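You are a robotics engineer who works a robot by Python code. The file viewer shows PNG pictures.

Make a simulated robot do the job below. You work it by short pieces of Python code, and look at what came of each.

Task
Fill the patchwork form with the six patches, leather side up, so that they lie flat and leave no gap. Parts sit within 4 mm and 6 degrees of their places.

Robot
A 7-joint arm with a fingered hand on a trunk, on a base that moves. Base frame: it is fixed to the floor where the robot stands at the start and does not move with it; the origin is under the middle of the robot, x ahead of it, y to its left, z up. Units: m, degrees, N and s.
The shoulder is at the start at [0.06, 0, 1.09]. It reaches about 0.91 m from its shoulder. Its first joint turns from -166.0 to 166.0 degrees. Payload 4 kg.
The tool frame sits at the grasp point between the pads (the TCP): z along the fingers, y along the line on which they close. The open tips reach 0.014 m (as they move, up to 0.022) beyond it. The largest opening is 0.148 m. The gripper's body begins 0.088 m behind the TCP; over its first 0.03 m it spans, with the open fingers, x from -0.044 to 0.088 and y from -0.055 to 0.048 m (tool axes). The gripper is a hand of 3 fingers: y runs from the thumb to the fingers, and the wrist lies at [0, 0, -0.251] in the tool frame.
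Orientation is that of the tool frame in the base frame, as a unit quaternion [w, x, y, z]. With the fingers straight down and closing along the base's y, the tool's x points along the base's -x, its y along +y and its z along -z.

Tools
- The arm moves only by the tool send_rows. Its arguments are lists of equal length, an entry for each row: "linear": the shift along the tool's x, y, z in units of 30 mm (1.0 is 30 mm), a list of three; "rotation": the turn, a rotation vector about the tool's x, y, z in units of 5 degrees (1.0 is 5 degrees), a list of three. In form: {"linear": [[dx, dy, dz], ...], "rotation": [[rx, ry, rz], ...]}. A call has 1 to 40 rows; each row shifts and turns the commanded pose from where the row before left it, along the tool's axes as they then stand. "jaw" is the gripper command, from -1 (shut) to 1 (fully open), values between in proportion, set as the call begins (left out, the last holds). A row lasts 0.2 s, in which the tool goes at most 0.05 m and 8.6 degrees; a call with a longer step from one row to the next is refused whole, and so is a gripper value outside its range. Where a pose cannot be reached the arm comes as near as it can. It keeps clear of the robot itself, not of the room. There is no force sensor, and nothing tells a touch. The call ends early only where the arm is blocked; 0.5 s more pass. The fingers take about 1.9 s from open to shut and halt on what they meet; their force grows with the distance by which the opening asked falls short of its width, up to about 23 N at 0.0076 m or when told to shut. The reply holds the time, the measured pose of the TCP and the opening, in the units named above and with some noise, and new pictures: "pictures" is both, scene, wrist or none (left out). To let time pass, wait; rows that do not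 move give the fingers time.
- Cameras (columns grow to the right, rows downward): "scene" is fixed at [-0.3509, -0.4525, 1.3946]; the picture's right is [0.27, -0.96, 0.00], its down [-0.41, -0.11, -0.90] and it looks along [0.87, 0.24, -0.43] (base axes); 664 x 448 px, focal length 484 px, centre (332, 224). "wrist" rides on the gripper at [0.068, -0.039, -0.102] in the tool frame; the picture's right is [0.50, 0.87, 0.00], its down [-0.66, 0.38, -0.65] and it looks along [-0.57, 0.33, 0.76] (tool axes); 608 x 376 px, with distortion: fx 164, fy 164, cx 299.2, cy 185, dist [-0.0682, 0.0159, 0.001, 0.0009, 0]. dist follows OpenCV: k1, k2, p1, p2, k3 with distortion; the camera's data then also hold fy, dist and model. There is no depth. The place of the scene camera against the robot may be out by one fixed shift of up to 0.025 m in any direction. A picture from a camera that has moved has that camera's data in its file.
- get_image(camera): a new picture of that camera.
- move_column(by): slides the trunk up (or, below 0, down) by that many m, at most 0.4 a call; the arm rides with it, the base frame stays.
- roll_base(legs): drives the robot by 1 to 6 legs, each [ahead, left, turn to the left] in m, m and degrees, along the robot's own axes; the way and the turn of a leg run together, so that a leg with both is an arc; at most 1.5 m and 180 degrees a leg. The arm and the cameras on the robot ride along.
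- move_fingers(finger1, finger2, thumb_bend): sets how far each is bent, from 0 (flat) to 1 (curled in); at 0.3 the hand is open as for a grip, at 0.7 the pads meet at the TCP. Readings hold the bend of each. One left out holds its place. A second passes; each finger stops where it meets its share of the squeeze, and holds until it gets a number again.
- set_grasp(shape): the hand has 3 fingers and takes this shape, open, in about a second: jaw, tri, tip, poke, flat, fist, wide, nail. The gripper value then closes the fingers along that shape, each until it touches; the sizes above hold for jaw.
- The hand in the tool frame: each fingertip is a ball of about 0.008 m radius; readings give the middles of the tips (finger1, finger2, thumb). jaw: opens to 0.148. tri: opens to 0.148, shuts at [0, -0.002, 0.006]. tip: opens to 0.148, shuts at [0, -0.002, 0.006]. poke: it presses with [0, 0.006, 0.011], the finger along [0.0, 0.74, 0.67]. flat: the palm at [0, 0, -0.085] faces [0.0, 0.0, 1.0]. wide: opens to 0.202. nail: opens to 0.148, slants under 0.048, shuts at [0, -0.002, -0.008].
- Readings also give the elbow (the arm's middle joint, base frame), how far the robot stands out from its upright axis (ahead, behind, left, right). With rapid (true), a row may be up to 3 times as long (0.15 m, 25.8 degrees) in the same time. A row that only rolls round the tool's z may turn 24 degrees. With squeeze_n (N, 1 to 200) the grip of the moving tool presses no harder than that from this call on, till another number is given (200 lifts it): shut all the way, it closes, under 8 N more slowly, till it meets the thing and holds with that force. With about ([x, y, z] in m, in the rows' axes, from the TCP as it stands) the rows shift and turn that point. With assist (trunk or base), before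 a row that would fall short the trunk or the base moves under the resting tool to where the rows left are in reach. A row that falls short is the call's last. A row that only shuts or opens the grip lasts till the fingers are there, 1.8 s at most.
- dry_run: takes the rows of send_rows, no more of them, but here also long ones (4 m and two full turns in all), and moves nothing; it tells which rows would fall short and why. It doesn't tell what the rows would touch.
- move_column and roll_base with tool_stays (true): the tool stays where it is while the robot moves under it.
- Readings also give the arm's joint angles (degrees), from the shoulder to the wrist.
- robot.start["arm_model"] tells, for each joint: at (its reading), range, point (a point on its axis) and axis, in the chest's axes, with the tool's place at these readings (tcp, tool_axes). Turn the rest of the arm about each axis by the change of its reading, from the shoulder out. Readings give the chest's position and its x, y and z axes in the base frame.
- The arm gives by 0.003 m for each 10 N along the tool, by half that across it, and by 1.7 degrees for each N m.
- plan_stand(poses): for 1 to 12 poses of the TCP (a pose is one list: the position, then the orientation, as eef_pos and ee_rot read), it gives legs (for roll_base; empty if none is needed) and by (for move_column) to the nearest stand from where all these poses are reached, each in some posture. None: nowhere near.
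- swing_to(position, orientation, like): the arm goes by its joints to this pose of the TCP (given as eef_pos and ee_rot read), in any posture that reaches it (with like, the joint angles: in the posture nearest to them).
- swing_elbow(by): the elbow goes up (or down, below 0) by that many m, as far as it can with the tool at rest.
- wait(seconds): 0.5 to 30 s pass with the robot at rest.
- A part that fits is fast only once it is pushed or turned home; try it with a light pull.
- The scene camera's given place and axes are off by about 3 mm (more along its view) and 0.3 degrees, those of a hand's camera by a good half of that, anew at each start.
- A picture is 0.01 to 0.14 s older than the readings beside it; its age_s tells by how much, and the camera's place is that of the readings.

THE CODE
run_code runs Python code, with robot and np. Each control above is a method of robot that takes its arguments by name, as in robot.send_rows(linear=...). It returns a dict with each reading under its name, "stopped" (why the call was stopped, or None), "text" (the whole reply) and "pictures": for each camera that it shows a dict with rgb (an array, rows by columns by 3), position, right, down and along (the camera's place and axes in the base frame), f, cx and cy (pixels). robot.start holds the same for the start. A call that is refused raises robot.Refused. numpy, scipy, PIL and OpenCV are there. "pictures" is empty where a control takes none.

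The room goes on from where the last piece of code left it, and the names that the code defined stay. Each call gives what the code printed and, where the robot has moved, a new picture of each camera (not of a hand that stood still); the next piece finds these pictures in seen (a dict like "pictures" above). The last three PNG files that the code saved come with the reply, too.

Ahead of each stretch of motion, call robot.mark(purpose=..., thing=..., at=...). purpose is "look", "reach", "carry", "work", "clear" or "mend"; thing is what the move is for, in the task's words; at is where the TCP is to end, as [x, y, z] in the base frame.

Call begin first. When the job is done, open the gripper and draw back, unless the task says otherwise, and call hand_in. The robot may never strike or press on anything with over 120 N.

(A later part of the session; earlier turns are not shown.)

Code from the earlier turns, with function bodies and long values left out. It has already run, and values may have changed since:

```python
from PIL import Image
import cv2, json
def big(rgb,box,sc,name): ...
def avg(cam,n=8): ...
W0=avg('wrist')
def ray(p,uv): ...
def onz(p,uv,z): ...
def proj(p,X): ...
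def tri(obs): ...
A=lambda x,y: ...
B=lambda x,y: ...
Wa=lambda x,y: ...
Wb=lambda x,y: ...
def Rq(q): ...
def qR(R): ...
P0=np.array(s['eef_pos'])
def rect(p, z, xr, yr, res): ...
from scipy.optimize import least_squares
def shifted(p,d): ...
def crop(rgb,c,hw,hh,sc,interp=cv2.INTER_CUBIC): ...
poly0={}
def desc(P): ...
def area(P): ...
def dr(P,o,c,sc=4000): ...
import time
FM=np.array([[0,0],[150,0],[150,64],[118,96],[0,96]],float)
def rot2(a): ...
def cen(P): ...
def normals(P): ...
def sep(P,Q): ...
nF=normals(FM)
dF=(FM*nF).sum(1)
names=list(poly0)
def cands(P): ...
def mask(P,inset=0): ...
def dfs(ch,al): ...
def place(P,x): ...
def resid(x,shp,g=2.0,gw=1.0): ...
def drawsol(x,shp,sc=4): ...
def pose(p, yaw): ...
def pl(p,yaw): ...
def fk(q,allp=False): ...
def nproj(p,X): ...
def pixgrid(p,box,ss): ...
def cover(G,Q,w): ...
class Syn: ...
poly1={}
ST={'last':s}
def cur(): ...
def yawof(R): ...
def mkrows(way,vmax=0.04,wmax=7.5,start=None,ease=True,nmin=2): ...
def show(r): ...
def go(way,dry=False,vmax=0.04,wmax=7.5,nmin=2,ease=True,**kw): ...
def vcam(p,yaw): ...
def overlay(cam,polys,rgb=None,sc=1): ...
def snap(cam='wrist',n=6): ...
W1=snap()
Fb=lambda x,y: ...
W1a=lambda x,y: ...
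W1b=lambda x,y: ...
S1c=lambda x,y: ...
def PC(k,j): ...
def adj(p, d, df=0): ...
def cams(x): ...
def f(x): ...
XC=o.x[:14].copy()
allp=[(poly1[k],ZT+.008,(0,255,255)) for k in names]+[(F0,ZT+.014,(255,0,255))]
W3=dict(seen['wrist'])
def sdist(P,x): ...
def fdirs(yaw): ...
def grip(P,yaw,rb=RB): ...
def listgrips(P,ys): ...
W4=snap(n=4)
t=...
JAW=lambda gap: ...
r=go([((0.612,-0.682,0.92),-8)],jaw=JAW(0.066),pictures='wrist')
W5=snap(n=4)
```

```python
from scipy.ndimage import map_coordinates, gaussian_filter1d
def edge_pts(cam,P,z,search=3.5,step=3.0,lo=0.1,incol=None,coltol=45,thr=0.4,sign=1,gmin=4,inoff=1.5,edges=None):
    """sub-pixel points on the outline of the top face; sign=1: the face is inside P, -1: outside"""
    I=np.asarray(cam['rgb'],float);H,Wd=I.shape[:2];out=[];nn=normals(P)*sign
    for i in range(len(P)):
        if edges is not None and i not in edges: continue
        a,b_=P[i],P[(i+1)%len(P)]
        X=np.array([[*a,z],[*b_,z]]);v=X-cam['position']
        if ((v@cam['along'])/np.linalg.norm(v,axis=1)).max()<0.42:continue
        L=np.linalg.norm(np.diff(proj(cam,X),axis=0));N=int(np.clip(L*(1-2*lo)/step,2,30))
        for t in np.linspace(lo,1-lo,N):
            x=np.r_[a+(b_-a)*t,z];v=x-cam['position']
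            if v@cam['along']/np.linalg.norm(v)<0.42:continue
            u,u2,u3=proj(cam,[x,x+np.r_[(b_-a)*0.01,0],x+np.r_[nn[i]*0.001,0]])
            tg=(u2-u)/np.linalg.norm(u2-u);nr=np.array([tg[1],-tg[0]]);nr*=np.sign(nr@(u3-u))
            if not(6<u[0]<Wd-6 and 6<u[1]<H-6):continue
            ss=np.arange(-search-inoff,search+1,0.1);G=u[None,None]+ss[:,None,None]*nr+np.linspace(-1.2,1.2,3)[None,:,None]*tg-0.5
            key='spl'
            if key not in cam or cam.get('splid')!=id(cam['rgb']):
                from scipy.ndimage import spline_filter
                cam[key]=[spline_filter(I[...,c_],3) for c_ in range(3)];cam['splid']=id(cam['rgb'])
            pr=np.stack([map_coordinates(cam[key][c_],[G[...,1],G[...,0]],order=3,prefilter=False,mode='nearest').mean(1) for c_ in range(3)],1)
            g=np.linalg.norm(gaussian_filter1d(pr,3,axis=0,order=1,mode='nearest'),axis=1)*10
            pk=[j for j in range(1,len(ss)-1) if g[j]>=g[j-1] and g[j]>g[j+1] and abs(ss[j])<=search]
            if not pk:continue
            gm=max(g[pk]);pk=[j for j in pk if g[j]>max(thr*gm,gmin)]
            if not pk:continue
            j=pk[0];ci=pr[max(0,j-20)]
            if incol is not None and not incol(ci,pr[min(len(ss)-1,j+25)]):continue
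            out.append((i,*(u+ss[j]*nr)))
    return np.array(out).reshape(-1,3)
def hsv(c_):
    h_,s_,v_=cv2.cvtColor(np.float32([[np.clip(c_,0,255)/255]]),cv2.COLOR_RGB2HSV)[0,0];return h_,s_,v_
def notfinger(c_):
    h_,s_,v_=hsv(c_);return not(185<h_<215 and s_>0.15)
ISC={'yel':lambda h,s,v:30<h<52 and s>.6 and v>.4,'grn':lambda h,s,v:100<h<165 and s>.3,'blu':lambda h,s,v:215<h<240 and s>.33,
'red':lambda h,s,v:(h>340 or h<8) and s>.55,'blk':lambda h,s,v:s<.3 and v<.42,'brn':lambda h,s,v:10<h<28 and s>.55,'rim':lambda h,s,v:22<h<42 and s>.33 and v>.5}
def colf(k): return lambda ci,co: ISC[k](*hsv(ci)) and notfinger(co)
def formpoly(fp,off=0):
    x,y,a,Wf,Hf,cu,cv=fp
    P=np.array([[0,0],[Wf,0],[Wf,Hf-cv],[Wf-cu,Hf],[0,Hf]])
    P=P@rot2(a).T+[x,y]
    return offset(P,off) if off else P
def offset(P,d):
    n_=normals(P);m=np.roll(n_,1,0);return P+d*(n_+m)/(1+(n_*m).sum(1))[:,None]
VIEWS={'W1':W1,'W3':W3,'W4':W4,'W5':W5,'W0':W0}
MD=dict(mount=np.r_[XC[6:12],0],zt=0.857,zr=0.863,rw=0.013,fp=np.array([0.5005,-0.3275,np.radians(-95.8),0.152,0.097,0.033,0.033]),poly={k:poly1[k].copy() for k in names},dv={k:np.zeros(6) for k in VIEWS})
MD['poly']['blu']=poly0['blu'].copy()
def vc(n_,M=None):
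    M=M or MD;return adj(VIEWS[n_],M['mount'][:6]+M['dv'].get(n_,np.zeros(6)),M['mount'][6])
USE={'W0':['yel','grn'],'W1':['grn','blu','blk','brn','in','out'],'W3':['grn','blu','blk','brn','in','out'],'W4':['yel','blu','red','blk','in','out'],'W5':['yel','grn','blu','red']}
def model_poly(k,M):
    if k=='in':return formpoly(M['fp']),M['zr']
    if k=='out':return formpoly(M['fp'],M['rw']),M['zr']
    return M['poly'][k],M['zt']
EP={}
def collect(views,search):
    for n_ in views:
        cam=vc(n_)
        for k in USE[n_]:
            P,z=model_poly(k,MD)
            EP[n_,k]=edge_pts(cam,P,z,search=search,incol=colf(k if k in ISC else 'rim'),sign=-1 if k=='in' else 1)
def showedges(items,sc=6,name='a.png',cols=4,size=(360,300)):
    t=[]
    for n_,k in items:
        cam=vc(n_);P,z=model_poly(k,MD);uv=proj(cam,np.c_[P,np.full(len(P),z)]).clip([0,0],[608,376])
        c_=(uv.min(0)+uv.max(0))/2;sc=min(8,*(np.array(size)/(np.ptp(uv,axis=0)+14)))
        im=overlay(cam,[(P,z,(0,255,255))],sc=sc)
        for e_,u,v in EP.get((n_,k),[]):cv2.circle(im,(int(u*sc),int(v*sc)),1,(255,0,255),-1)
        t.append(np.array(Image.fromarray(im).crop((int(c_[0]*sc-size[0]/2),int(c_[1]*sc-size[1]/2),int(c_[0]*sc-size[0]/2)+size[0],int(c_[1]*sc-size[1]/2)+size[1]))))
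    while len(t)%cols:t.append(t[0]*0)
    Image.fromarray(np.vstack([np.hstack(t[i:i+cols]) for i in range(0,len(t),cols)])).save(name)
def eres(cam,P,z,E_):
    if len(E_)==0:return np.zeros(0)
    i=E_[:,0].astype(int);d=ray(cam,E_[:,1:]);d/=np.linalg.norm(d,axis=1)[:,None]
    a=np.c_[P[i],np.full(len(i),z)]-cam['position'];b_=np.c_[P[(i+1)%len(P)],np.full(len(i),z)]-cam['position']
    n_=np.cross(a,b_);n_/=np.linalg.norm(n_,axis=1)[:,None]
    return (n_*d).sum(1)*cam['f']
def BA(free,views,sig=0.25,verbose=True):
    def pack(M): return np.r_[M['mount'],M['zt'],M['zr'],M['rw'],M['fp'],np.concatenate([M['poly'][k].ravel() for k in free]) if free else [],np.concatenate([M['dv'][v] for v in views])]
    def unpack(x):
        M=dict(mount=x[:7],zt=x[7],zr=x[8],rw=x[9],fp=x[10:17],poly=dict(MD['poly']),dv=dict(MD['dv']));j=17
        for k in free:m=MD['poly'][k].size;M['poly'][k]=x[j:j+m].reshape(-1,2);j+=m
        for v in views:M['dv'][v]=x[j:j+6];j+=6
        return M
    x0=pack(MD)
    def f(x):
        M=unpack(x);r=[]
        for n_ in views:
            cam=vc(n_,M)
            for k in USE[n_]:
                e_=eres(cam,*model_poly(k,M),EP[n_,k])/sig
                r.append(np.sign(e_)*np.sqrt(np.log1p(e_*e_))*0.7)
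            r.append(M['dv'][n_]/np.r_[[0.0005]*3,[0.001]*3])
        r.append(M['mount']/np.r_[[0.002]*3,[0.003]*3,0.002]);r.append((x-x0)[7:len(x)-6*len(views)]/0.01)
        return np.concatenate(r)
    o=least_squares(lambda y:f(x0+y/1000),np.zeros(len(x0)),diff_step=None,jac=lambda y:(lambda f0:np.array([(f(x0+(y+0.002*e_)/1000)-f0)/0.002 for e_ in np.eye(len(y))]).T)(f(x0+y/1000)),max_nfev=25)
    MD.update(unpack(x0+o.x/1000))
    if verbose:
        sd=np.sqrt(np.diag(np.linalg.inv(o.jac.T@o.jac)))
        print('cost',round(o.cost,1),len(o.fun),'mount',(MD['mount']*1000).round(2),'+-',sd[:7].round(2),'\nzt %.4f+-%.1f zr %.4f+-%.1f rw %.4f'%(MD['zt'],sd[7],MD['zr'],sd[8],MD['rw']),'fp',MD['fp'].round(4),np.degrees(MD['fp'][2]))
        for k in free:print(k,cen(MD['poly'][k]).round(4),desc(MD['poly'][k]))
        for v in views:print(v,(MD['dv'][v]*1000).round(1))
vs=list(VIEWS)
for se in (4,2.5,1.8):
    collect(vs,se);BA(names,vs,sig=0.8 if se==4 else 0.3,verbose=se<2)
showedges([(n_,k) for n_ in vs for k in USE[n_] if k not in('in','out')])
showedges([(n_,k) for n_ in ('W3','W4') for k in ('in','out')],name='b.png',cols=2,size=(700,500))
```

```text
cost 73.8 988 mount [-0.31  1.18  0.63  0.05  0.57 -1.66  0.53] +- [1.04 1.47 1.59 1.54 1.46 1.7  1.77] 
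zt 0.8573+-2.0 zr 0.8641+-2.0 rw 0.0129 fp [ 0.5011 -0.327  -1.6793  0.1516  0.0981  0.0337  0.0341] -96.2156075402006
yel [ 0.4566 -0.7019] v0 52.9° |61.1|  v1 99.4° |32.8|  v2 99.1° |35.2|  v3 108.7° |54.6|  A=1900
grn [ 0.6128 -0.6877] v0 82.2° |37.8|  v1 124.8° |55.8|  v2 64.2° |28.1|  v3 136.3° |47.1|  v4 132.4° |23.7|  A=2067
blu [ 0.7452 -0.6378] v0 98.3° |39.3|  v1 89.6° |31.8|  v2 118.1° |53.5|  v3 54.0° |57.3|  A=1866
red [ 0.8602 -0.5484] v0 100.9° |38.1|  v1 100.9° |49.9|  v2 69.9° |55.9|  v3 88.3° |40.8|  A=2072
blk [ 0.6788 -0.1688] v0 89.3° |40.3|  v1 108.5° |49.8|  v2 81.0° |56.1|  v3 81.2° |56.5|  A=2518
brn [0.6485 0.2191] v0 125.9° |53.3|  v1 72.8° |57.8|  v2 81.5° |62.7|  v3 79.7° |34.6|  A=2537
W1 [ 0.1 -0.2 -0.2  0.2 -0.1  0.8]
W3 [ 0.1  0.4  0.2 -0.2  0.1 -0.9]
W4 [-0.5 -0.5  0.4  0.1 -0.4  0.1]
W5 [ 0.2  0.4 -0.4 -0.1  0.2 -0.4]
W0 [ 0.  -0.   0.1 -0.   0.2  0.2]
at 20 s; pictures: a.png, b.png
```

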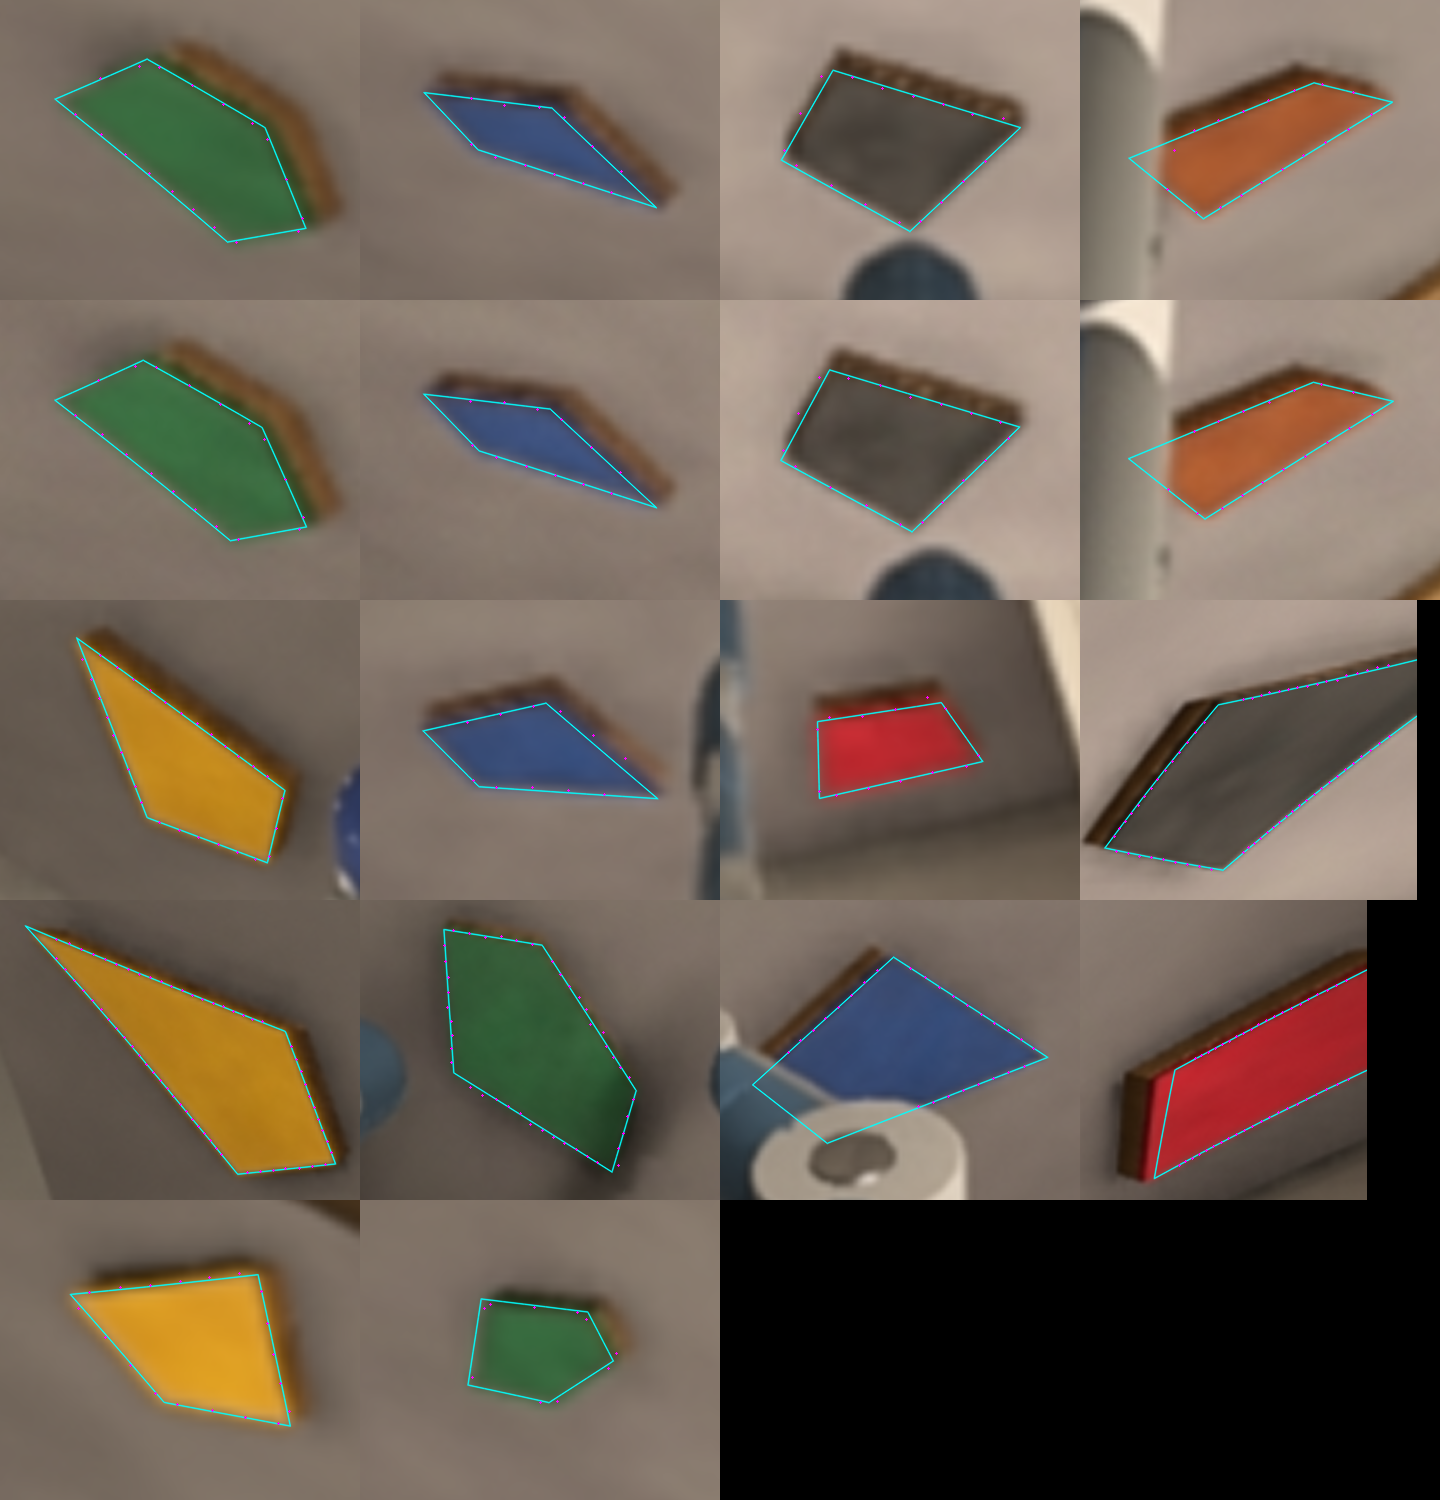

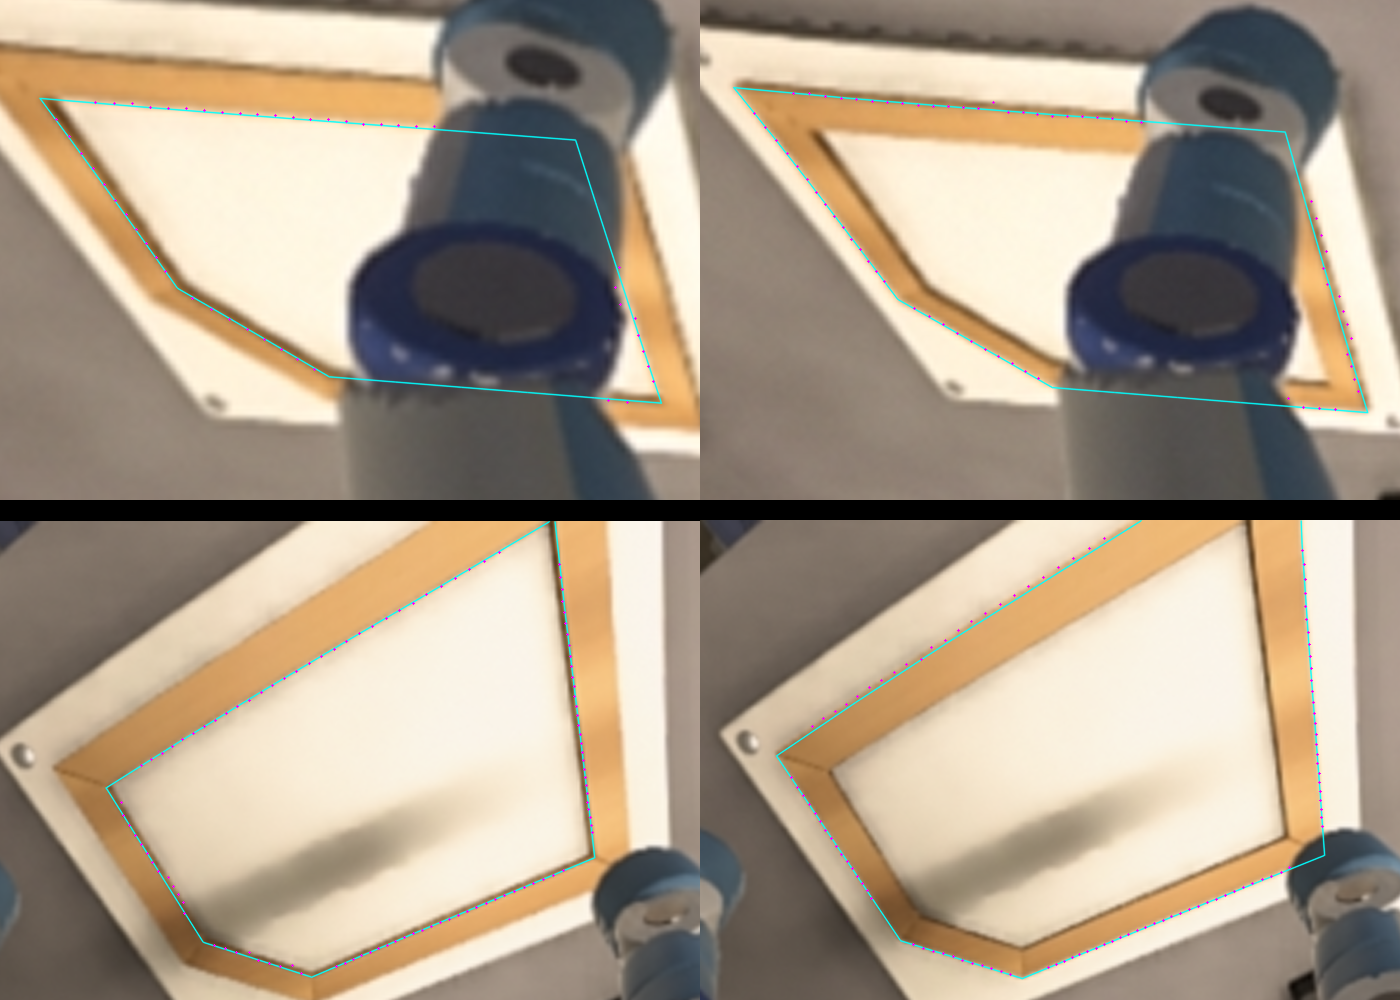

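```python
def setform():
    global FM,nF,dF
    FM=formpoly(np.r_[0,0,0,MD['fp'][3:]])*1000;nF=normals(FM);dF=(FM*nF).sum(1)
setform()
sh={k:(MD['poly'][k]-cen(MD['poly'][k]))*1000 for k in names}
print(sum(area(p) for p in sh.values()),area(FM))
C=[];M=[];K=[]
for ki,k in enumerate(names):
    for a,T in cands(sh[k]):
        Q=sh[k]@rot2(a).T+T; C.append((a,T));K.append(ki);M.append(mask(Q,0.3))
M=np.array(M,np.float32);K=np.array(K)
OV=M@M.T; OK=(OV<=5)&(K[:,None]!=K[None,:])
sols=[];t0=time.time()
def dfs(ch,al):
    if len(ch)==6: sols.append((OV[np.ix_(ch,ch)].sum()-np.trace(OV[np.ix_(ch,ch)]),list(ch)));return
    if time.time()-t0>70: return
    used=set(K[ch]); cnt=[(np.sum(al&(K==k)),k) for k in range(6) if k not in used]
    c_,k=min(cnt)
    if c_==0:return
    for i in np.nonzero(al&(K==k))[0]: dfs(ch+[i],al&OK[i])
al=np.ones(len(K),bool)
for i in np.nonzero(K==1)[0]:
    Q=place(sh['grn'],np.r_[C[i][0],C[i][1]]); al[i]=np.linalg.norm(Q[3]-FM[2])<6 and np.linalg.norm(Q[4]-FM[3])<6
dfs([],al);sols.sort(key=lambda x:x[0]);print(len(sols),time.time()-t0)
dist=[]
for sc_,ch in sols:
    ch=sorted(ch,key=lambda i:K[i]); x=np.concatenate([np.r_[C[i][0],C[i][1]] for i in ch])
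    if not any(np.abs((x-y).reshape(6,3)[:,1:]).max()<14 and np.abs(np.sin((x-y)[::3]/2)).max()<0.15 for y in dist): dist.append(x)
print(len(dist));res=[]
for x in dist[:40]:
    o=least_squares(resid,x,args=(sh,),max_nfev=40); res.append((o.cost,o.x))
res.sort(key=lambda a:a[0]);print([round(float(a[0]),1) for a in res])
t=[drawsol(r_[1],sh) for r_ in (res*4)[:4]]
Image.fromarray(np.vstack([np.hstack(t[:2]),np.hstack(t[2:])])).save('a.png')
```

```text
12959.710086990686 14288.097896620131
48459 66.52981305122375
519
[1.2, 10.4, 11.5, 13.2, 14.6, 17.2, 18.2, 19.1, 19.2, 19.6, 20.0, 22.4, 22.5, 22.6, 22.6, 22.7, 23.2, 23.5, 24.0, 24.5, 26.2, 27.0, 27.2, 29.3, 30.4, 30.4, 30.8, 32.0, 32.2, 33.7, 35.6, 36.9, 37.5, 38.2, 38.3, 41.4, 43.2, 46.2, 46.2, 48.5]
at 20 s; pictures: a.png
```

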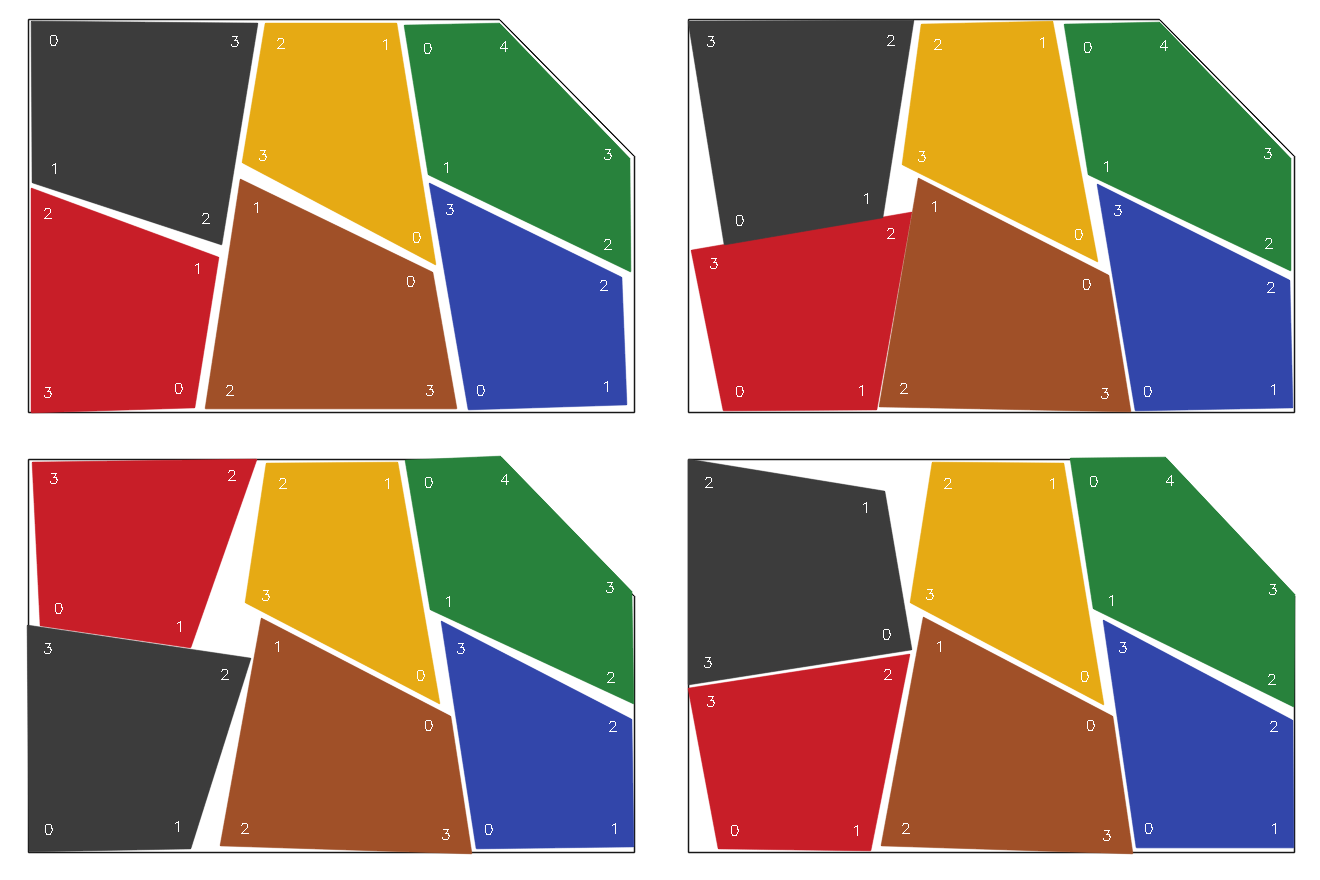

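```python
SOL=res[0][1].copy()
def ballsil(cam,X,rb):
    v=X-cam['position'];d=np.linalg.norm(v);v/=d;a=np.cross(v,[0,0,1.]);a/=np.linalg.norm(a);b_=np.cross(v,a);t=np.linspace(0,2*np.pi,60)
    return proj(cam,X-v*rb*rb/d+rb*np.sqrt(1-(rb/d)**2)*(np.cos(t)[:,None]*a+np.sin(t)[:,None]*b_))
def tipsw(r): return np.array(r['eef_pos'])+np.array(r['fingertips'])@Rq(r['ee_rot']).T
def showtips(cam,r,box=(215,100,395,240),sc=8,name='a.png',polys=[]):
    im=overlay(cam,polys,sc=sc)
    for X in tipsw(r):cv2.polylines(im,[((ballsil(cam,X,0.008)*sc-.5)*16).astype(np.int32)],True,(255,255,0),1,cv2.LINE_AA,4)
    Image.fromarray(im[box[1]*sc:box[3]*sc,box[0]*sc:box[2]*sc]).save(name)
showtips(adj(W5,MD['mount'][:6]),W5['r'])
r=W5['r'];print(Rq(r['ee_rot']).T@(W5['position']-r['eef_pos']))
for k in names:
    print(k);best=[]
    for y in range(0,120,3):
        g=grip(MD['poly'][k],y)
        if g['marg'].min()>3 and np.abs(g['ang']).max()<42:print('  ',y,'r %.1f'%(g['r']*1000),'ang',g['ang'],'edge',g['edge'],'marg',g['marg'],'off %.1f'%g['off'])
print({k:round(float(np.degrees(SOL[3*i]+MD['fp'][2])+180)%360-180,1) for i,k in enumerate(names)})
```

```text
[ 0.06766768 -0.03760996 -0.1017075 ]
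yel
   9 r 31.0 ang [ 19. -13.  26.] edge [3, 1, 0] marg [ 3.4  9.3 28.1] off 4.3
   12 r 30.8 ang [ 16. -16.  23.] edge [3, 1, 0] marg [ 4.2  7.2 30.4] off 5.2
   15 r 30.7 ang [ 13. -19.  20.] edge [3, 1, 0] marg [ 5.   5.1 28.5] off 6.0
   18 r 30.6 ang [ 10. -22.  17.] edge [3, 1, 0] marg [ 5.8  3.1 26.2] off 6.9
   45 r 30.2 ang [-17.  32. -10.] edge [3, 2, 0] marg [20.3  3.3 13.3] off 6.1
   48 r 30.1 ang [-20.  29. -13.] edge [3, 2, 0] marg [22.8  5.6 12.8] off 5.0
   51 r 30.0 ang [-23.  26. -16.] edge [3, 2, 0] marg [25.2  7.8 12.4] off 4.1
   54 r 30.1 ang [-26.  23. -19.] edge [3, 2, 0] marg [27.  10.1 11.9] off 3.1
   57 r 30.3 ang [-29.  20. -22.] edge [3, 2, 0] marg [24.6 12.4 11.4] off 2.4
   60 r 30.5 ang [-32.  17. -25.] edge [3, 2, 0] marg [22.1 14.7 10.9] off 2.0
   63 r 30.8 ang [-35.  14. -28.] edge [3, 2, 0] marg [19.6 17.1 10.4] off 2.3
   66 r 31.3 ang [-38.  11. -31.] edge [3, 2, 0] marg [17.1 15.7  9.9] off 3.0
   69 r 31.8 ang [-41.   8. -34.] edge [3, 2, 0] marg [14.4 13.3  9.4] off 4.0
grn
   36 r 29.5 ang [-41.  36.  40.] edge [3, 2, 1] marg [19.6  6.9 12.1] off 15.2
   102 r 29.0 ang [ 39.  13. -26.] edge [0, 3, 1] marg [ 7.9 20.4 18.2] off 10.8
   105 r 28.9 ang [ 36.  10. -29.] edge [0, 3, 1] marg [10.8 20.6 21. ] off 9.3
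   108 r 28.9 ang [ 33.   7. -32.] edge [0, 3, 1] marg [13.6 20.9 23.9] off 7.8
   111 r 28.9 ang [ 30.   4. -35.] edge [0, 3, 1] marg [16.4 21.1 26.7] off 6.6
   114 r 29.0 ang [ 27.   1. -38.] edge [0, 3, 1] marg [18.6 21.4 26.3] off 5.6
   117 r 29.3 ang [ 24.  -2. -41.] edge [0, 3, 1] marg [15.7 21.6 23.4] off 5.0
blu
   0 r 30.1 ang [ 28.  22. -11.] edge [3, 2, 0] marg [24.3  4.9 18. ] off 1.6
   3 r 29.8 ang [ 25.  19. -14.] edge [3, 2, 0] marg [26.5  5.7 16. ] off 2.3
   6 r 29.6 ang [ 22.  16. -17.] edge [3, 2, 0] marg [28.6  6.5 14. ] off 3.1
   9 r 29.5 ang [ 19.  13. -20.] edge [3, 2, 0] marg [26.4  7.3 12. ] off 3.8
   12 r 29.5 ang [ 16.  10. -23.] edge [3, 2, 0] marg [24.3  8.1 10.1] off 4.6
   15 r 29.5 ang [ 13.   7. -26.] edge [3, 2, 0] marg [22.2  8.9  8.1] off 5.3
   18 r 29.7 ang [ 10.   4. -29.] edge [3, 2, 0] marg [20.   9.7  6.2] off 6.1
   21 r 29.9 ang [  7.   1. -32.] edge [3, 2, 0] marg [17.8 10.5  4.2] off 6.9
   51 r 32.2 ang [-23. -29.  29.] edge [3, 2, 1] marg [ 4.  25.4  4.5] off 4.7
   54 r 32.3 ang [-26. -32.  26.] edge [3, 2, 1] marg [ 3.9 22.5  7.3] off 3.2
   57 r 32.5 ang [-29. -35.  23.] edge [3, 2, 1] marg [ 3.8 19.6 10.1] off 1.8
   60 r 32.7 ang [-32. -38.  20.] edge [3, 2, 1] marg [ 3.7 16.7 13. ] off 1.0
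   63 r 33.1 ang [-35. -41.  17.] edge [3, 2, 1] marg [ 3.6 13.7 15.8] off 2.1
   114 r 30.9 ang [-5. 34. 28.] edge [0, 3, 2] marg [17.2 19.8  3.2] off 1.1
   117 r 30.4 ang [-8. 31. 25.] edge [0, 3, 2] marg [19.3 22.1  4.1] off 1.1
red
   39 r 32.5 ang [-14.  15.  24.] edge [3, 2, 1] marg [ 8.8 23.4  3.5] off 2.9
   42 r 32.4 ang [-17.  12.  21.] edge [3, 2, 1] marg [ 7.1 25.7  4.7] off 3.3
   45 r 32.3 ang [-20.   9.  18.] edge [3, 2, 1] marg [ 5.3 27.9  5.9] off 3.7
   48 r 32.3 ang [-23.   6.  15.] edge [3, 2, 1] marg [ 3.5 25.6  7.1] off 4.2
   81 r 33.2 ang [ 23. -27. -18.] edge [0, 2, 1] marg [ 5.1  7.5 21.5] off 2.2
   84 r 33.4 ang [ 20. -30. -21.] edge [0, 2, 1] marg [ 7.3  6.6 18.9] off 1.3
   87 r 33.6 ang [ 17. -33. -24.] edge [0, 2, 1] marg [ 9.4  5.7 16.3] off 0.8
   90 r 34.0 ang [ 14. -36. -27.] edge [0, 2, 1] marg [11.6  4.8 13.6] off 1.3
   93 r 34.5 ang [ 11. -39. -30.] edge [0, 2, 1] marg [13.9  3.8 10.9] off 2.2
blk
   0 r 34.0 ang [ -3.  18. -24.] edge [2, 1, 3] marg [25.9  8.9 12.9] off 1.2
   3 r 34.2 ang [ -6.  15. -27.] edge [2, 1, 3] marg [23.4 10.5 11.3] off 1.5
   6 r 34.4 ang [ -9.  12. -30.] edge [2, 1, 3] marg [20.9 12.1  9.7] off 2.0
   9 r 34.7 ang [-12.   9. -33.] edge [2, 1, 3] marg [18.4 13.7  8.1] off 2.5
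   12 r 35.1 ang [-15.   6. -36.] edge [2, 1, 3] marg [15.9 15.3  6.5] off 3.2
   15 r 35.7 ang [-18.   3. -39.] edge [2, 1, 3] marg [13.2 17.   4.8] off 3.8
   111 r 34.2 ang [-15.   6.  27.] edge [3, 2, 1] marg [17.6 23.   4.2] off 2.1
   114 r 34.0 ang [-18.   3.  24.] edge [3, 2, 1] marg [16.  25.4  5.8] off 1.6
   117 r 34.0 ang [-21.   0.  21.] edge [3, 2, 1] marg [14.4 27.9  7.3] off 1.3
brn
   6 r 33.8 ang [-0. 21. 34.] edge [2, 1, 0] marg [27.7 15.9  3.6] off 3.8
   9 r 33.3 ang [-3. 18. 31.] edge [2, 1, 0] marg [29.5 18.3  5.1] off 3.3
   12 r 32.9 ang [-6. 15. 28.] edge [2, 1, 0] marg [31.2 20.6  6.5] off 2.8
   15 r 32.5 ang [-9. 12. 25.] edge [2, 1, 0] marg [29.8 22.9  7.9] off 2.4
   18 r 32.3 ang [-12.   9.  22.] edge [2, 1, 0] marg [28.2 25.1  9.3] off 2.0
   21 r 32.2 ang [-15.   6.  19.] edge [2, 1, 0] marg [26.6 27.3 10.7] off 1.7
   24 r 32.1 ang [-18.   3.  16.] edge [2, 1, 0] marg [24.9 28.2 12.1] off 1.6
   27 r 32.2 ang [-21.   0.  13.] edge [2, 1, 0] marg [23.3 26.  13.5] off 1.6
   30 r 32.3 ang [-24.  -3.  10.] edge [2, 1, 0] marg [21.7 23.8 14.8] off 1.8
   33 r 32.5 ang [-27.  -6.   7.] edge [2, 1, 0] marg [20.1 21.6 16.2] off 2.1
   36 r 32.9 ang [-30.  -9.   4.] edge [2, 1, 0] marg [18.4 19.3 17.6] off 2.5
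   39 r 33.3 ang [-33. -12.   1.] edge [2, 1, 0] marg [16.7 17.  19.1] off 2.9
   42 r 33.8 ang [-36. -15.  -2.] edge [2, 1, 0] marg [14.9 14.6 20.6] off 3.4
   45 r 34.4 ang [-39. -18.  -5.] edge [2, 1, 0] marg [13.1 12.1 22.1] off 4.0
{'yel': 57.7, 'grn': -107.6, 'blu': 6.1, 'red': 90.2, 'blk': -162.9, 'brn': 107.9}
at 20 s; pictures: a.png
```

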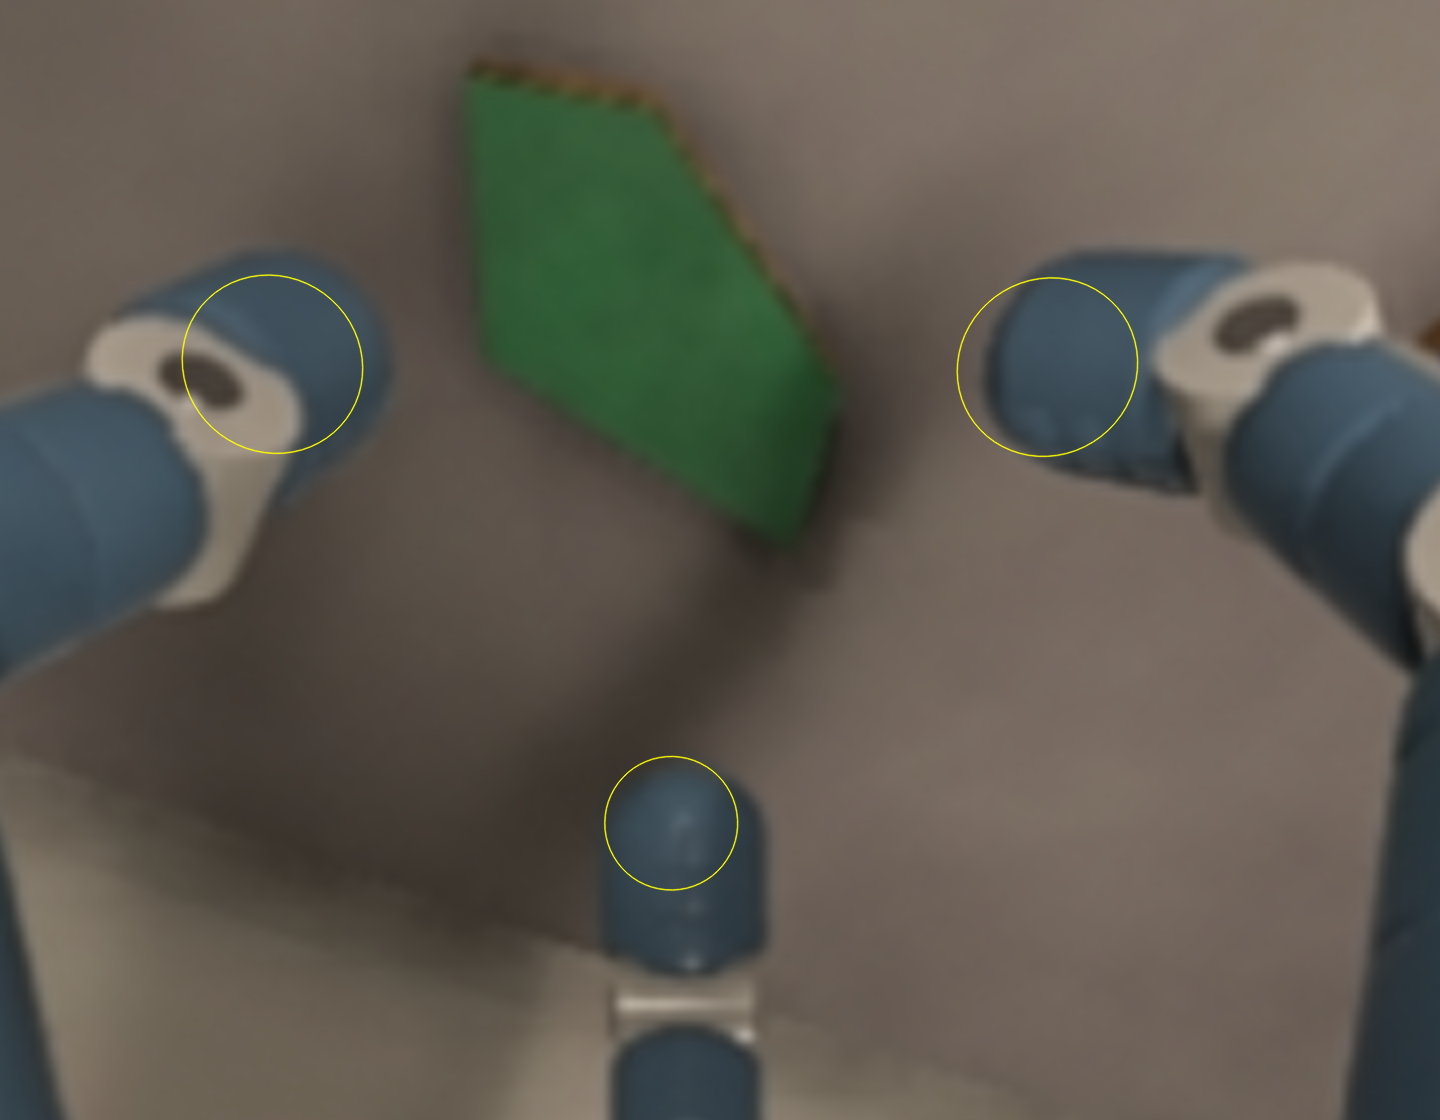

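```python
MC=np.c_[[0.50,0.866,0.0],[-0.6553,0.3783,-0.6537],[-0.5661,0.3269,0.7568]]
def camtool(p):
    M_=np.c_[p['right'],p['down'],p['along']];return M_@MC.T
for n_,P in [('W0',P0),('W1',(0.4703,-0.166,0.999)),('W2',(0.4708,-0.1569,0.9999)),('W3',(0.4708,-0.1576,1.0006)),('W4',(0.5596,-0.4446,0.9634)),('W5',W5['r']['eef_pos'])]:
    p=globals()[n_];R=camtool(p);d=p['position']-R@[0.068,-0.039,-0.102]-P
    print(n_,'yaw %.2f'%yawof(R),np.degrees(R[:2,2]).round(2),'base',(d*1000).round(1),'tool',(R.T@d*1000).round(1))
for i in range(3):
    r=robot.get_image(camera='wrist');print(r['pictures']['wrist']['position'])
r=W5['r'];q=np.radians(r['joint angles']);p,R=fk(q);CA=np.array(r['chest axes']).T
print('fk',np.array(r['chest position'])+CA@p,r['eef_pos'])
```

```text
W0 yaw 89.97 [-0.    0.02] base [ 0.3 -1.4  0.7] tool [-0.3 -1.4 -0.7]
W1 yaw 60.31 [-0.    0.17] base [-0.5 -2.5  0.5] tool [-0.8 -2.4 -0.5]
W2 yaw 59.96 [0.23 0.17] base [ 1.  -2.3 -0.2] tool [-2.  -1.5  0.2]
W3 yaw 59.72 [0.17 0.07] base [ 0.4 -1.7 -1.3] tool [-1.2 -1.3  1.3]
W4 yaw 27.97 [-0.01  0.02] base [ 0.2 -0.7  0.5] tool [-0.7 -0.2 -0.5]
W5 yaw -8.08 [-0.05 -0.12] base [ 1.4 -0.8 -0.1] tool [-0.6  1.5  0.1]
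[ 0.5851 -0.6105  1.0238]
[ 0.5851 -0.6105  1.0238]
[ 0.5851 -0.6105  1.0238]
fk [ 0.613706   -0.68259309  0.922616  ] [0.6127, -0.6827, 0.922]
at 20 s; pictures: none, as the robot has not moved
```

```python
import matplotlib; matplotlib.use('Agg'); import matplotlib.pyplot as plt
def sideprof(cam,a,b_,z0,dz):
    t=np.linspace(0.2,0.8,25);I=np.asarray(cam['rgb'],float);out=[]
    for d in dz:
        uv=proj(cam,np.c_[a+(b_-a)*t[:,None],np.full(len(t),z0+d)])-0.5
        out.append([map_coordinates(I[...,c_],[uv[:,1],uv[:,0]],order=3,mode='nearest').mean() for c_ in range(3)])
    return np.array(out)
dz=np.arange(-0.02,0.004,0.0004)
fig,ax=plt.subplots(2,4,figsize=(16,8));ax=ax.ravel()
bd=None
items=[('W5','red',3),('W5','red',0),('W5','yel',3),('W5','blu',3),('W1','grn',3),('W4','in',2),('W3','in',1),('W3','out',0)]
for a_,(n_,k,i) in zip(ax,items):
    P,z=model_poly(k,MD);pr=sideprof(vc(n_),P[i],P[(i+1)%len(P)],z,dz)
    for c_,cc in enumerate('rgb'):a_.plot(dz*1000,pr[:,c_],cc)
    a_.set_title(f'{n_} {k} {i}');a_.grid();a_.set_xticks(range(-20,5,2))
plt.tight_layout();plt.savefig('a.png',dpi=90);plt.close()
ob={'NR':[(vc('W1'),W1a(294,72)),(vc('W4'),(485/2.4,173/2.4))],'FR':[(vc('W1'),W1a(657,552)),(vc('W4'),(662/2.4,420/2.4))]}
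for k in ob:print(k,tri(ob[k]))
```

```text
Traceback (most recent call last):
  File "code31", line 2, in <module>
    import matplotlib; matplotlib.use('Agg'); import matplotlib.pyplot as plt
    ^^^^^^^^^^^^^^^^^
ModuleNotFoundError: No module named 'matplotlib'
at 20 s; pictures: none, as the robot has not moved
```

```python
def sideprof(cam,a,b_,z0,dz):
    t=np.linspace(0.2,0.8,25);I=np.asarray(cam['rgb'],float);out=[]
    for d in dz:
        uv=proj(cam,np.c_[a+(b_-a)*t[:,None],np.full(len(t),z0+d)])-0.5
        out.append([map_coordinates(I[...,c_],[uv[:,1],uv[:,0]],order=3,mode='nearest').mean() for c_ in range(3)])
    return np.array(out)
def plot(x,Y,title,w=380,h=300,tick=2):
    im=np.full((h,w,3),255,np.uint8);fx=lambda v:(v-x[0])/(x[-1]-x[0])*(w-1)
    for v in np.arange(np.ceil(x[0]/tick)*tick,x[-1],tick):
        cv2.line(im,(int(fx(v)),0),(int(fx(v)),h),(210,210,210) if v else (0,0,0));cv2.putText(im,'%g'%v,(int(fx(v))-10,h-4),0,0.35,(0,0,0))
    for c_,cc in enumerate([(220,0,0),(0,160,0),(0,0,220)]):cv2.polylines(im,[np.c_[fx(x),h-15-Y[:,c_]].astype(np.int32)],False,cc,1,cv2.LINE_AA)
    cv2.putText(im,title,(5,14),0,0.5,(0,0,0));return im
dz=np.arange(-0.02,0.004,0.0002)
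items=[('W5','red',3),('W5','red',0),('W5','yel',3),('W5','blu',3),('W1','grn',3),('W4','in',2),('W3','in',1),('W3','out',0)]
t=[]
for (n_,k,i) in items:
    P,z=model_poly(k,MD);t.append(plot(dz*1000,sideprof(vc(n_),P[i],P[(i+1)%len(P)],z,dz),f'{n_} {k} {i}'))
Image.fromarray(np.vstack([np.hstack(t[:4]),np.hstack(t[4:])])).save('a.png')
ob={'NR':[(vc('W1'),W1a(294,72)),(vc('W4'),(485/2.4,173/2.4))],'FR':[(vc('W1'),W1a(657,552)),(vc('W4'),(662/2.4,420/2.4))]}
for k in ob:print(k,tri(ob[k]))
```

```text
NR (array([ 0.45285696, -0.50334972,  0.85893725]), [array([0.4, 0.2]), array([-0.3, -0.1])])
FR (array([ 0.60550971, -0.5177233 ,  0.86268562]), [array([0.1, 0.1]), array([-0.2, -0.1])])
at 20 s; pictures: a.png
```

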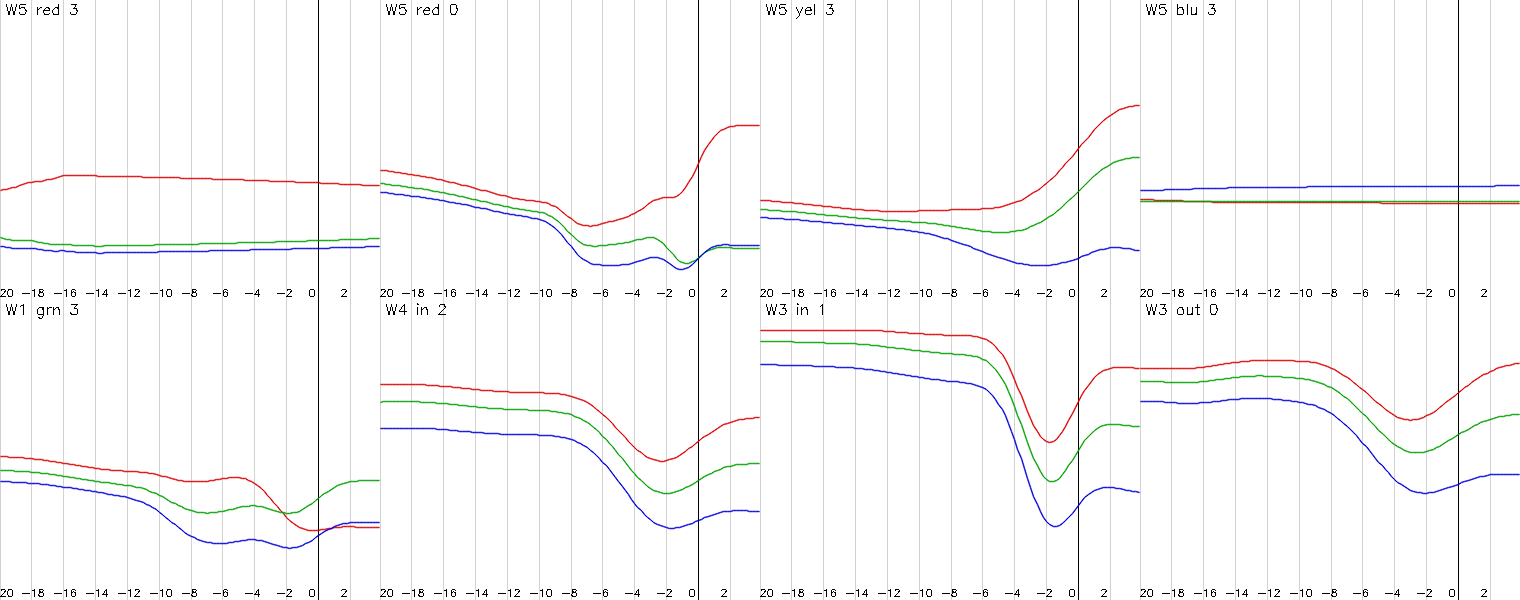

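```python
MPRI=np.r_[-0.0013,0.0006,0.0003,0,0,0,0];MSD=np.r_[0.0003,0.001,0.001,0.003,0.003,0.003,0.002]
import inspect
def BA(free,views,sig=0.3,verbose=True,nfev=15):
    def pack(M): return np.r_[M['mount'],M['zt'],M['zr'],M['rw'],M['fp'],np.concatenate([M['poly'][k].ravel() for k in free]) if free else [],np.concatenate([M['dv'][v] for v in views])]
    def unpack(x):
        M=dict(mount=x[:7],zt=x[7],zr=x[8],rw=x[9],fp=x[10:17],poly=dict(MD['poly']),dv=dict(MD['dv']));j=17
        for k in free:m=MD['poly'][k].size;M['poly'][k]=x[j:j+m].reshape(-1,2);j+=m
        for v in views:M['dv'][v]=x[j:j+6];j+=6
        return M
    x0=pack(MD)
    def f(x):
        M=unpack(x);r=[]
        for n_ in views:
            cam=vc(n_,M)
            for k in USE[n_]:
                e_=eres(cam,*model_poly(k,M),EP[n_,k])/sig
                r.append(np.sign(e_)*np.sqrt(np.log1p(e_*e_))*0.7)
            r.append(M['dv'][n_]/np.r_[[0.0005]*3,[0.001]*3])
        r.append((M['mount']-MPRI)/MSD);r.append((x-x0)[7:len(x)-6*len(views)]/0.01)
        return np.concatenate(r)
    o=least_squares(lambda y:f(x0+y/1000),np.zeros(len(x0)),jac=lambda y:(lambda f0:np.array([(f(x0+(y+0.002*e_)/1000)-f0)/0.002 for e_ in np.eye(len(y))]).T)(f(x0+y/1000)),max_nfev=nfev)
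    MD.update(unpack(x0+o.x/1000))
    if verbose:
        sd=np.sqrt(np.diag(np.linalg.inv(o.jac.T@o.jac)))
        print('cost',round(o.cost,1),len(o.fun),'mount',(MD['mount']*1000).round(2),'+-',sd[:7].round(2),'\nzt %.4f+-%.1f zr %.4f+-%.1f rw %.4f'%(MD['zt'],sd[7],MD['zr'],sd[8],MD['rw']),'fp',MD['fp'].round(4),np.degrees(MD['fp'][2]))
        for k in free:print(k,cen(MD['poly'][k]).round(4),desc(MD['poly'][k]))
        print({v:(MD['dv'][v]*1000).round(1).tolist() for v in views})
BA(names,vs)
a30=np.radians(30);CP=np.array([0.0679,-0.0392,-0.102])
u_,_,vt_=np.linalg.svd(np.c_[[0.5,0.8660,0.0],[-0.6553*1.0000,0.3783,-0.6537],[-0.5661,0.3269,0.7568]]);MC=u_@vt_
def tcp_of(n_):
    p=adj(VIEWS[n_],MD['dv'][n_]);R=np.c_[p['right'],p['down'],p['along']]@MC.T
    return p['position']-R@CP,R
def go(way,start=None,dry=False,vmax=0.04,wmax=7.5,nmin=2,ease=True,**kw):
    lin,ro=mkrows(way,vmax,wmax,start=start,nmin=nmin,ease=ease)
    if dry:
        print(len(lin),robot.dry_run(linear=lin,rotation=ro)['text']);return
    r=robot.send_rows(linear=lin,rotation=ro,**kw);ST['last']=r;ST['yaw']=way[-1][1];ST['cmd']=pose(*way[-1]);show(r)
    print('  err mm',((np.array(r['eef_pos'])-way[-1][0])*1000).round(1),len(lin),'rows',r['fingertips']);return r
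def addview(n_,use):
    p=snap(n=4);p['r']=ST['last'];VIEWS[n_]=p;USE[n_]=list(use);MD['dv'][n_]=np.zeros(6);return p
def snap(cam='wrist',n=4):
    ps=[robot.get_image(camera=cam)['pictures'][cam] for i in range(n)]
    q=dict(ps[-1]);q['rgb']=np.mean([np.asarray(p['rgb'],np.float32) for p in ps],0);return q
g=grip(MD['poly']['grn'],-11);print(g,tcp_of('W5')[0])
ZG=MD['zt']-0.008+0.014+0.0015
r=go([((*g['c'],ZG+0.022),-11),((*g['c'],ZG),-11)],start=tcp_of('W5'),vmax=0.02,pictures='wrist')
addview('W6',['yel','grn']);vs.append('W6')
for se in (3,1.8): collect(['W6'],se);BA(names,vs,verbose=se<2,nfev=8)
print(tcp_of('W6')[0],grip(MD['poly']['grn'],-11))
showtips(vc('W6'),r,box=(210,110,400,260),sc=7,polys=[(MD['poly']['grn'],MD['zt'],(0,255,255))])
big(robot.get_image(camera='scene')['pictures']['scene']['rgb'],(510,210,610,300),9,'b.png')
```

```text
cost 73.9 988 mount [-1.25  1.01  0.57 -0.14  0.68 -0.96  0.48] +- [0.29 0.86 0.89 1.48 1.37 1.47 1.72] 
zt 0.8574+-1.1 zr 0.8643+-1.1 rw 0.0128 fp [ 0.5007 -0.3277 -1.6799  0.1514  0.098   0.0336  0.0341] -96.24955870689745
yel [ 0.456  -0.7019] v0 52.9° |60.9|  v1 99.4° |32.7|  v2 99.1° |35.2|  v3 108.7° |54.5|  A=1892
grn [ 0.612  -0.6878] v0 82.2° |37.7|  v1 124.9° |55.8|  v2 64.2° |28.1|  v3 136.3° |47.0|  v4 132.4° |23.7|  A=2062
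blu [ 0.7444 -0.6381] v0 98.3° |39.0|  v1 90.5° |31.7|  v2 117.2° |53.7|  v3 54.0° |57.3|  A=1863
red [ 0.8594 -0.5491] v0 100.9° |38.0|  v1 100.9° |50.0|  v2 69.9° |55.9|  v3 88.3° |40.9|  A=2074
blk [ 0.6784 -0.1697] v0 89.2° |40.3|  v1 108.6° |49.8|  v2 81.0° |56.1|  v3 81.3° |56.5|  A=2514
brn [0.6485 0.2183] v0 125.8° |53.2|  v1 72.9° |57.8|  v2 81.4° |62.7|  v3 79.8° |34.6|  A=2539
{'W1': [0.1, -0.2, -0.3, 0.2, -0.2, 0.8], 'W3': [0.1, 0.4, 0.1, -0.2, 0.1, -1.0], 'W4': [-0.4, -0.5, 0.5, 0.1, -0.5, 0.2], 'W5': [0.3, 0.4, -0.4, -0.1, 0.3, -0.4], 'W0': [0.1, -0.0, 0.2, -0.0, 0.4, 0.2]}
{'c': array([ 0.60462498, -0.6878783 ]), 'r': np.float64(0.028847935421053968), 'ang': array([  6., -33.,  32.]), 'edge': [3, 1, 0], 'marg': array([20.9, 24.8, 14.5]), 'off': np.float64(7.384197120192141), 'cost': np.float64(1.942619093329589e-21)} [ 0.61458478 -0.6833967   0.92254163]
t 21.7 stopped None pos [ 0.6038 -0.687   0.8645] yaw -10.71 tilt [ 0.32 -0.03] gap 0.0656 bend [0.52, 0.52, 0.52] 
  q [-17.3, 47.7, -32.0, 103.1, 37.8, 40.2, -55.8] elbow [0.489, -0.4841, 1.3449] base [0.1779, -0.3785, -30.4] chest [0.1784, -0.376, 1.1398]
  err mm [-0.8  0.9 -0.4] 5 rows [[0.0355, 0.0216, 0.0064], [-0.0348, 0.0208, 0.006], [-0.0006, -0.0409, 0.0067]]
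cost 88.8 1128 mount [-1.28  0.74  0.29 -0.06  0.34 -0.38  0.04] +- [0.29 0.85 0.89 1.46 1.35 1.44 1.69] 
zt 0.8579+-1.1 zr 0.8645+-1.1 rw 0.0128 fp [ 0.5    -0.3277 -1.6805  0.1513  0.0979  0.0337  0.0341] -96.28741863732142
yel [ 0.4551 -0.7018] v0 52.9° |60.7|  v1 99.1° |32.7|  v2 99.3° |34.8|  v3 108.7° |54.3|  A=1875
grn [ 0.6109 -0.6871] v0 79.7° |38.3|  v1 125.6° |55.7|  v2 63.9° |28.5|  v3 135.3° |47.0|  v4 135.4° |23.3|  A=2055
blu [ 0.7433 -0.6378] v0 98.3° |39.2|  v1 90.5° |31.6|  v2 117.1° |53.9|  v3 54.1° |57.2|  A=1866
red [ 0.8579 -0.5491] v0 100.9° |37.9|  v1 100.9° |49.9|  v2 69.9° |55.7|  v3 88.3° |40.8|  A=2064
blk [ 0.6776 -0.1701] v0 89.2° |40.2|  v1 108.6° |49.7|  v2 81.1° |56.0|  v3 81.1° |56.5|  A=2510
brn [0.648  0.2177] v0 125.8° |53.2|  v1 72.9° |57.7|  v2 81.5° |62.6|  v3 79.9° |34.6|  A=2535
{'W1': [0.1, -0.2, -0.3, 0.2, -0.2, 0.8], 'W3': [0.0, 0.4, 0.1, -0.2, 0.0, -1.0], 'W4': [-0.6, -0.5, 0.2, 0.3, -0.9, -0.1], 'W5': [-0.3, 0.6, -0.7, 0.2, 0.3, -1.8], 'W0': [0.1, 0.0, 0.2, -0.1, 0.6, 0.1], 'W6': [0.8, -0.3, 0.4, -0.3, 0.2, 1.9]}
[ 0.60379407 -0.68799252  0.86569137] {'c': array([ 0.60336382, -0.68715637]), 'r': np.float64(0.028716790077606344), 'ang': array([  7., -33.,  32.]), 'edge': [3, 1, 0], 'marg': array([21.3, 24.4, 15. ]), 'off': np.float64(7.530338903494935), 'cost': np.float64(7.161578773684166e-22)}
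at 22 s; pictures: scene, wrist, a.png, b.png
```

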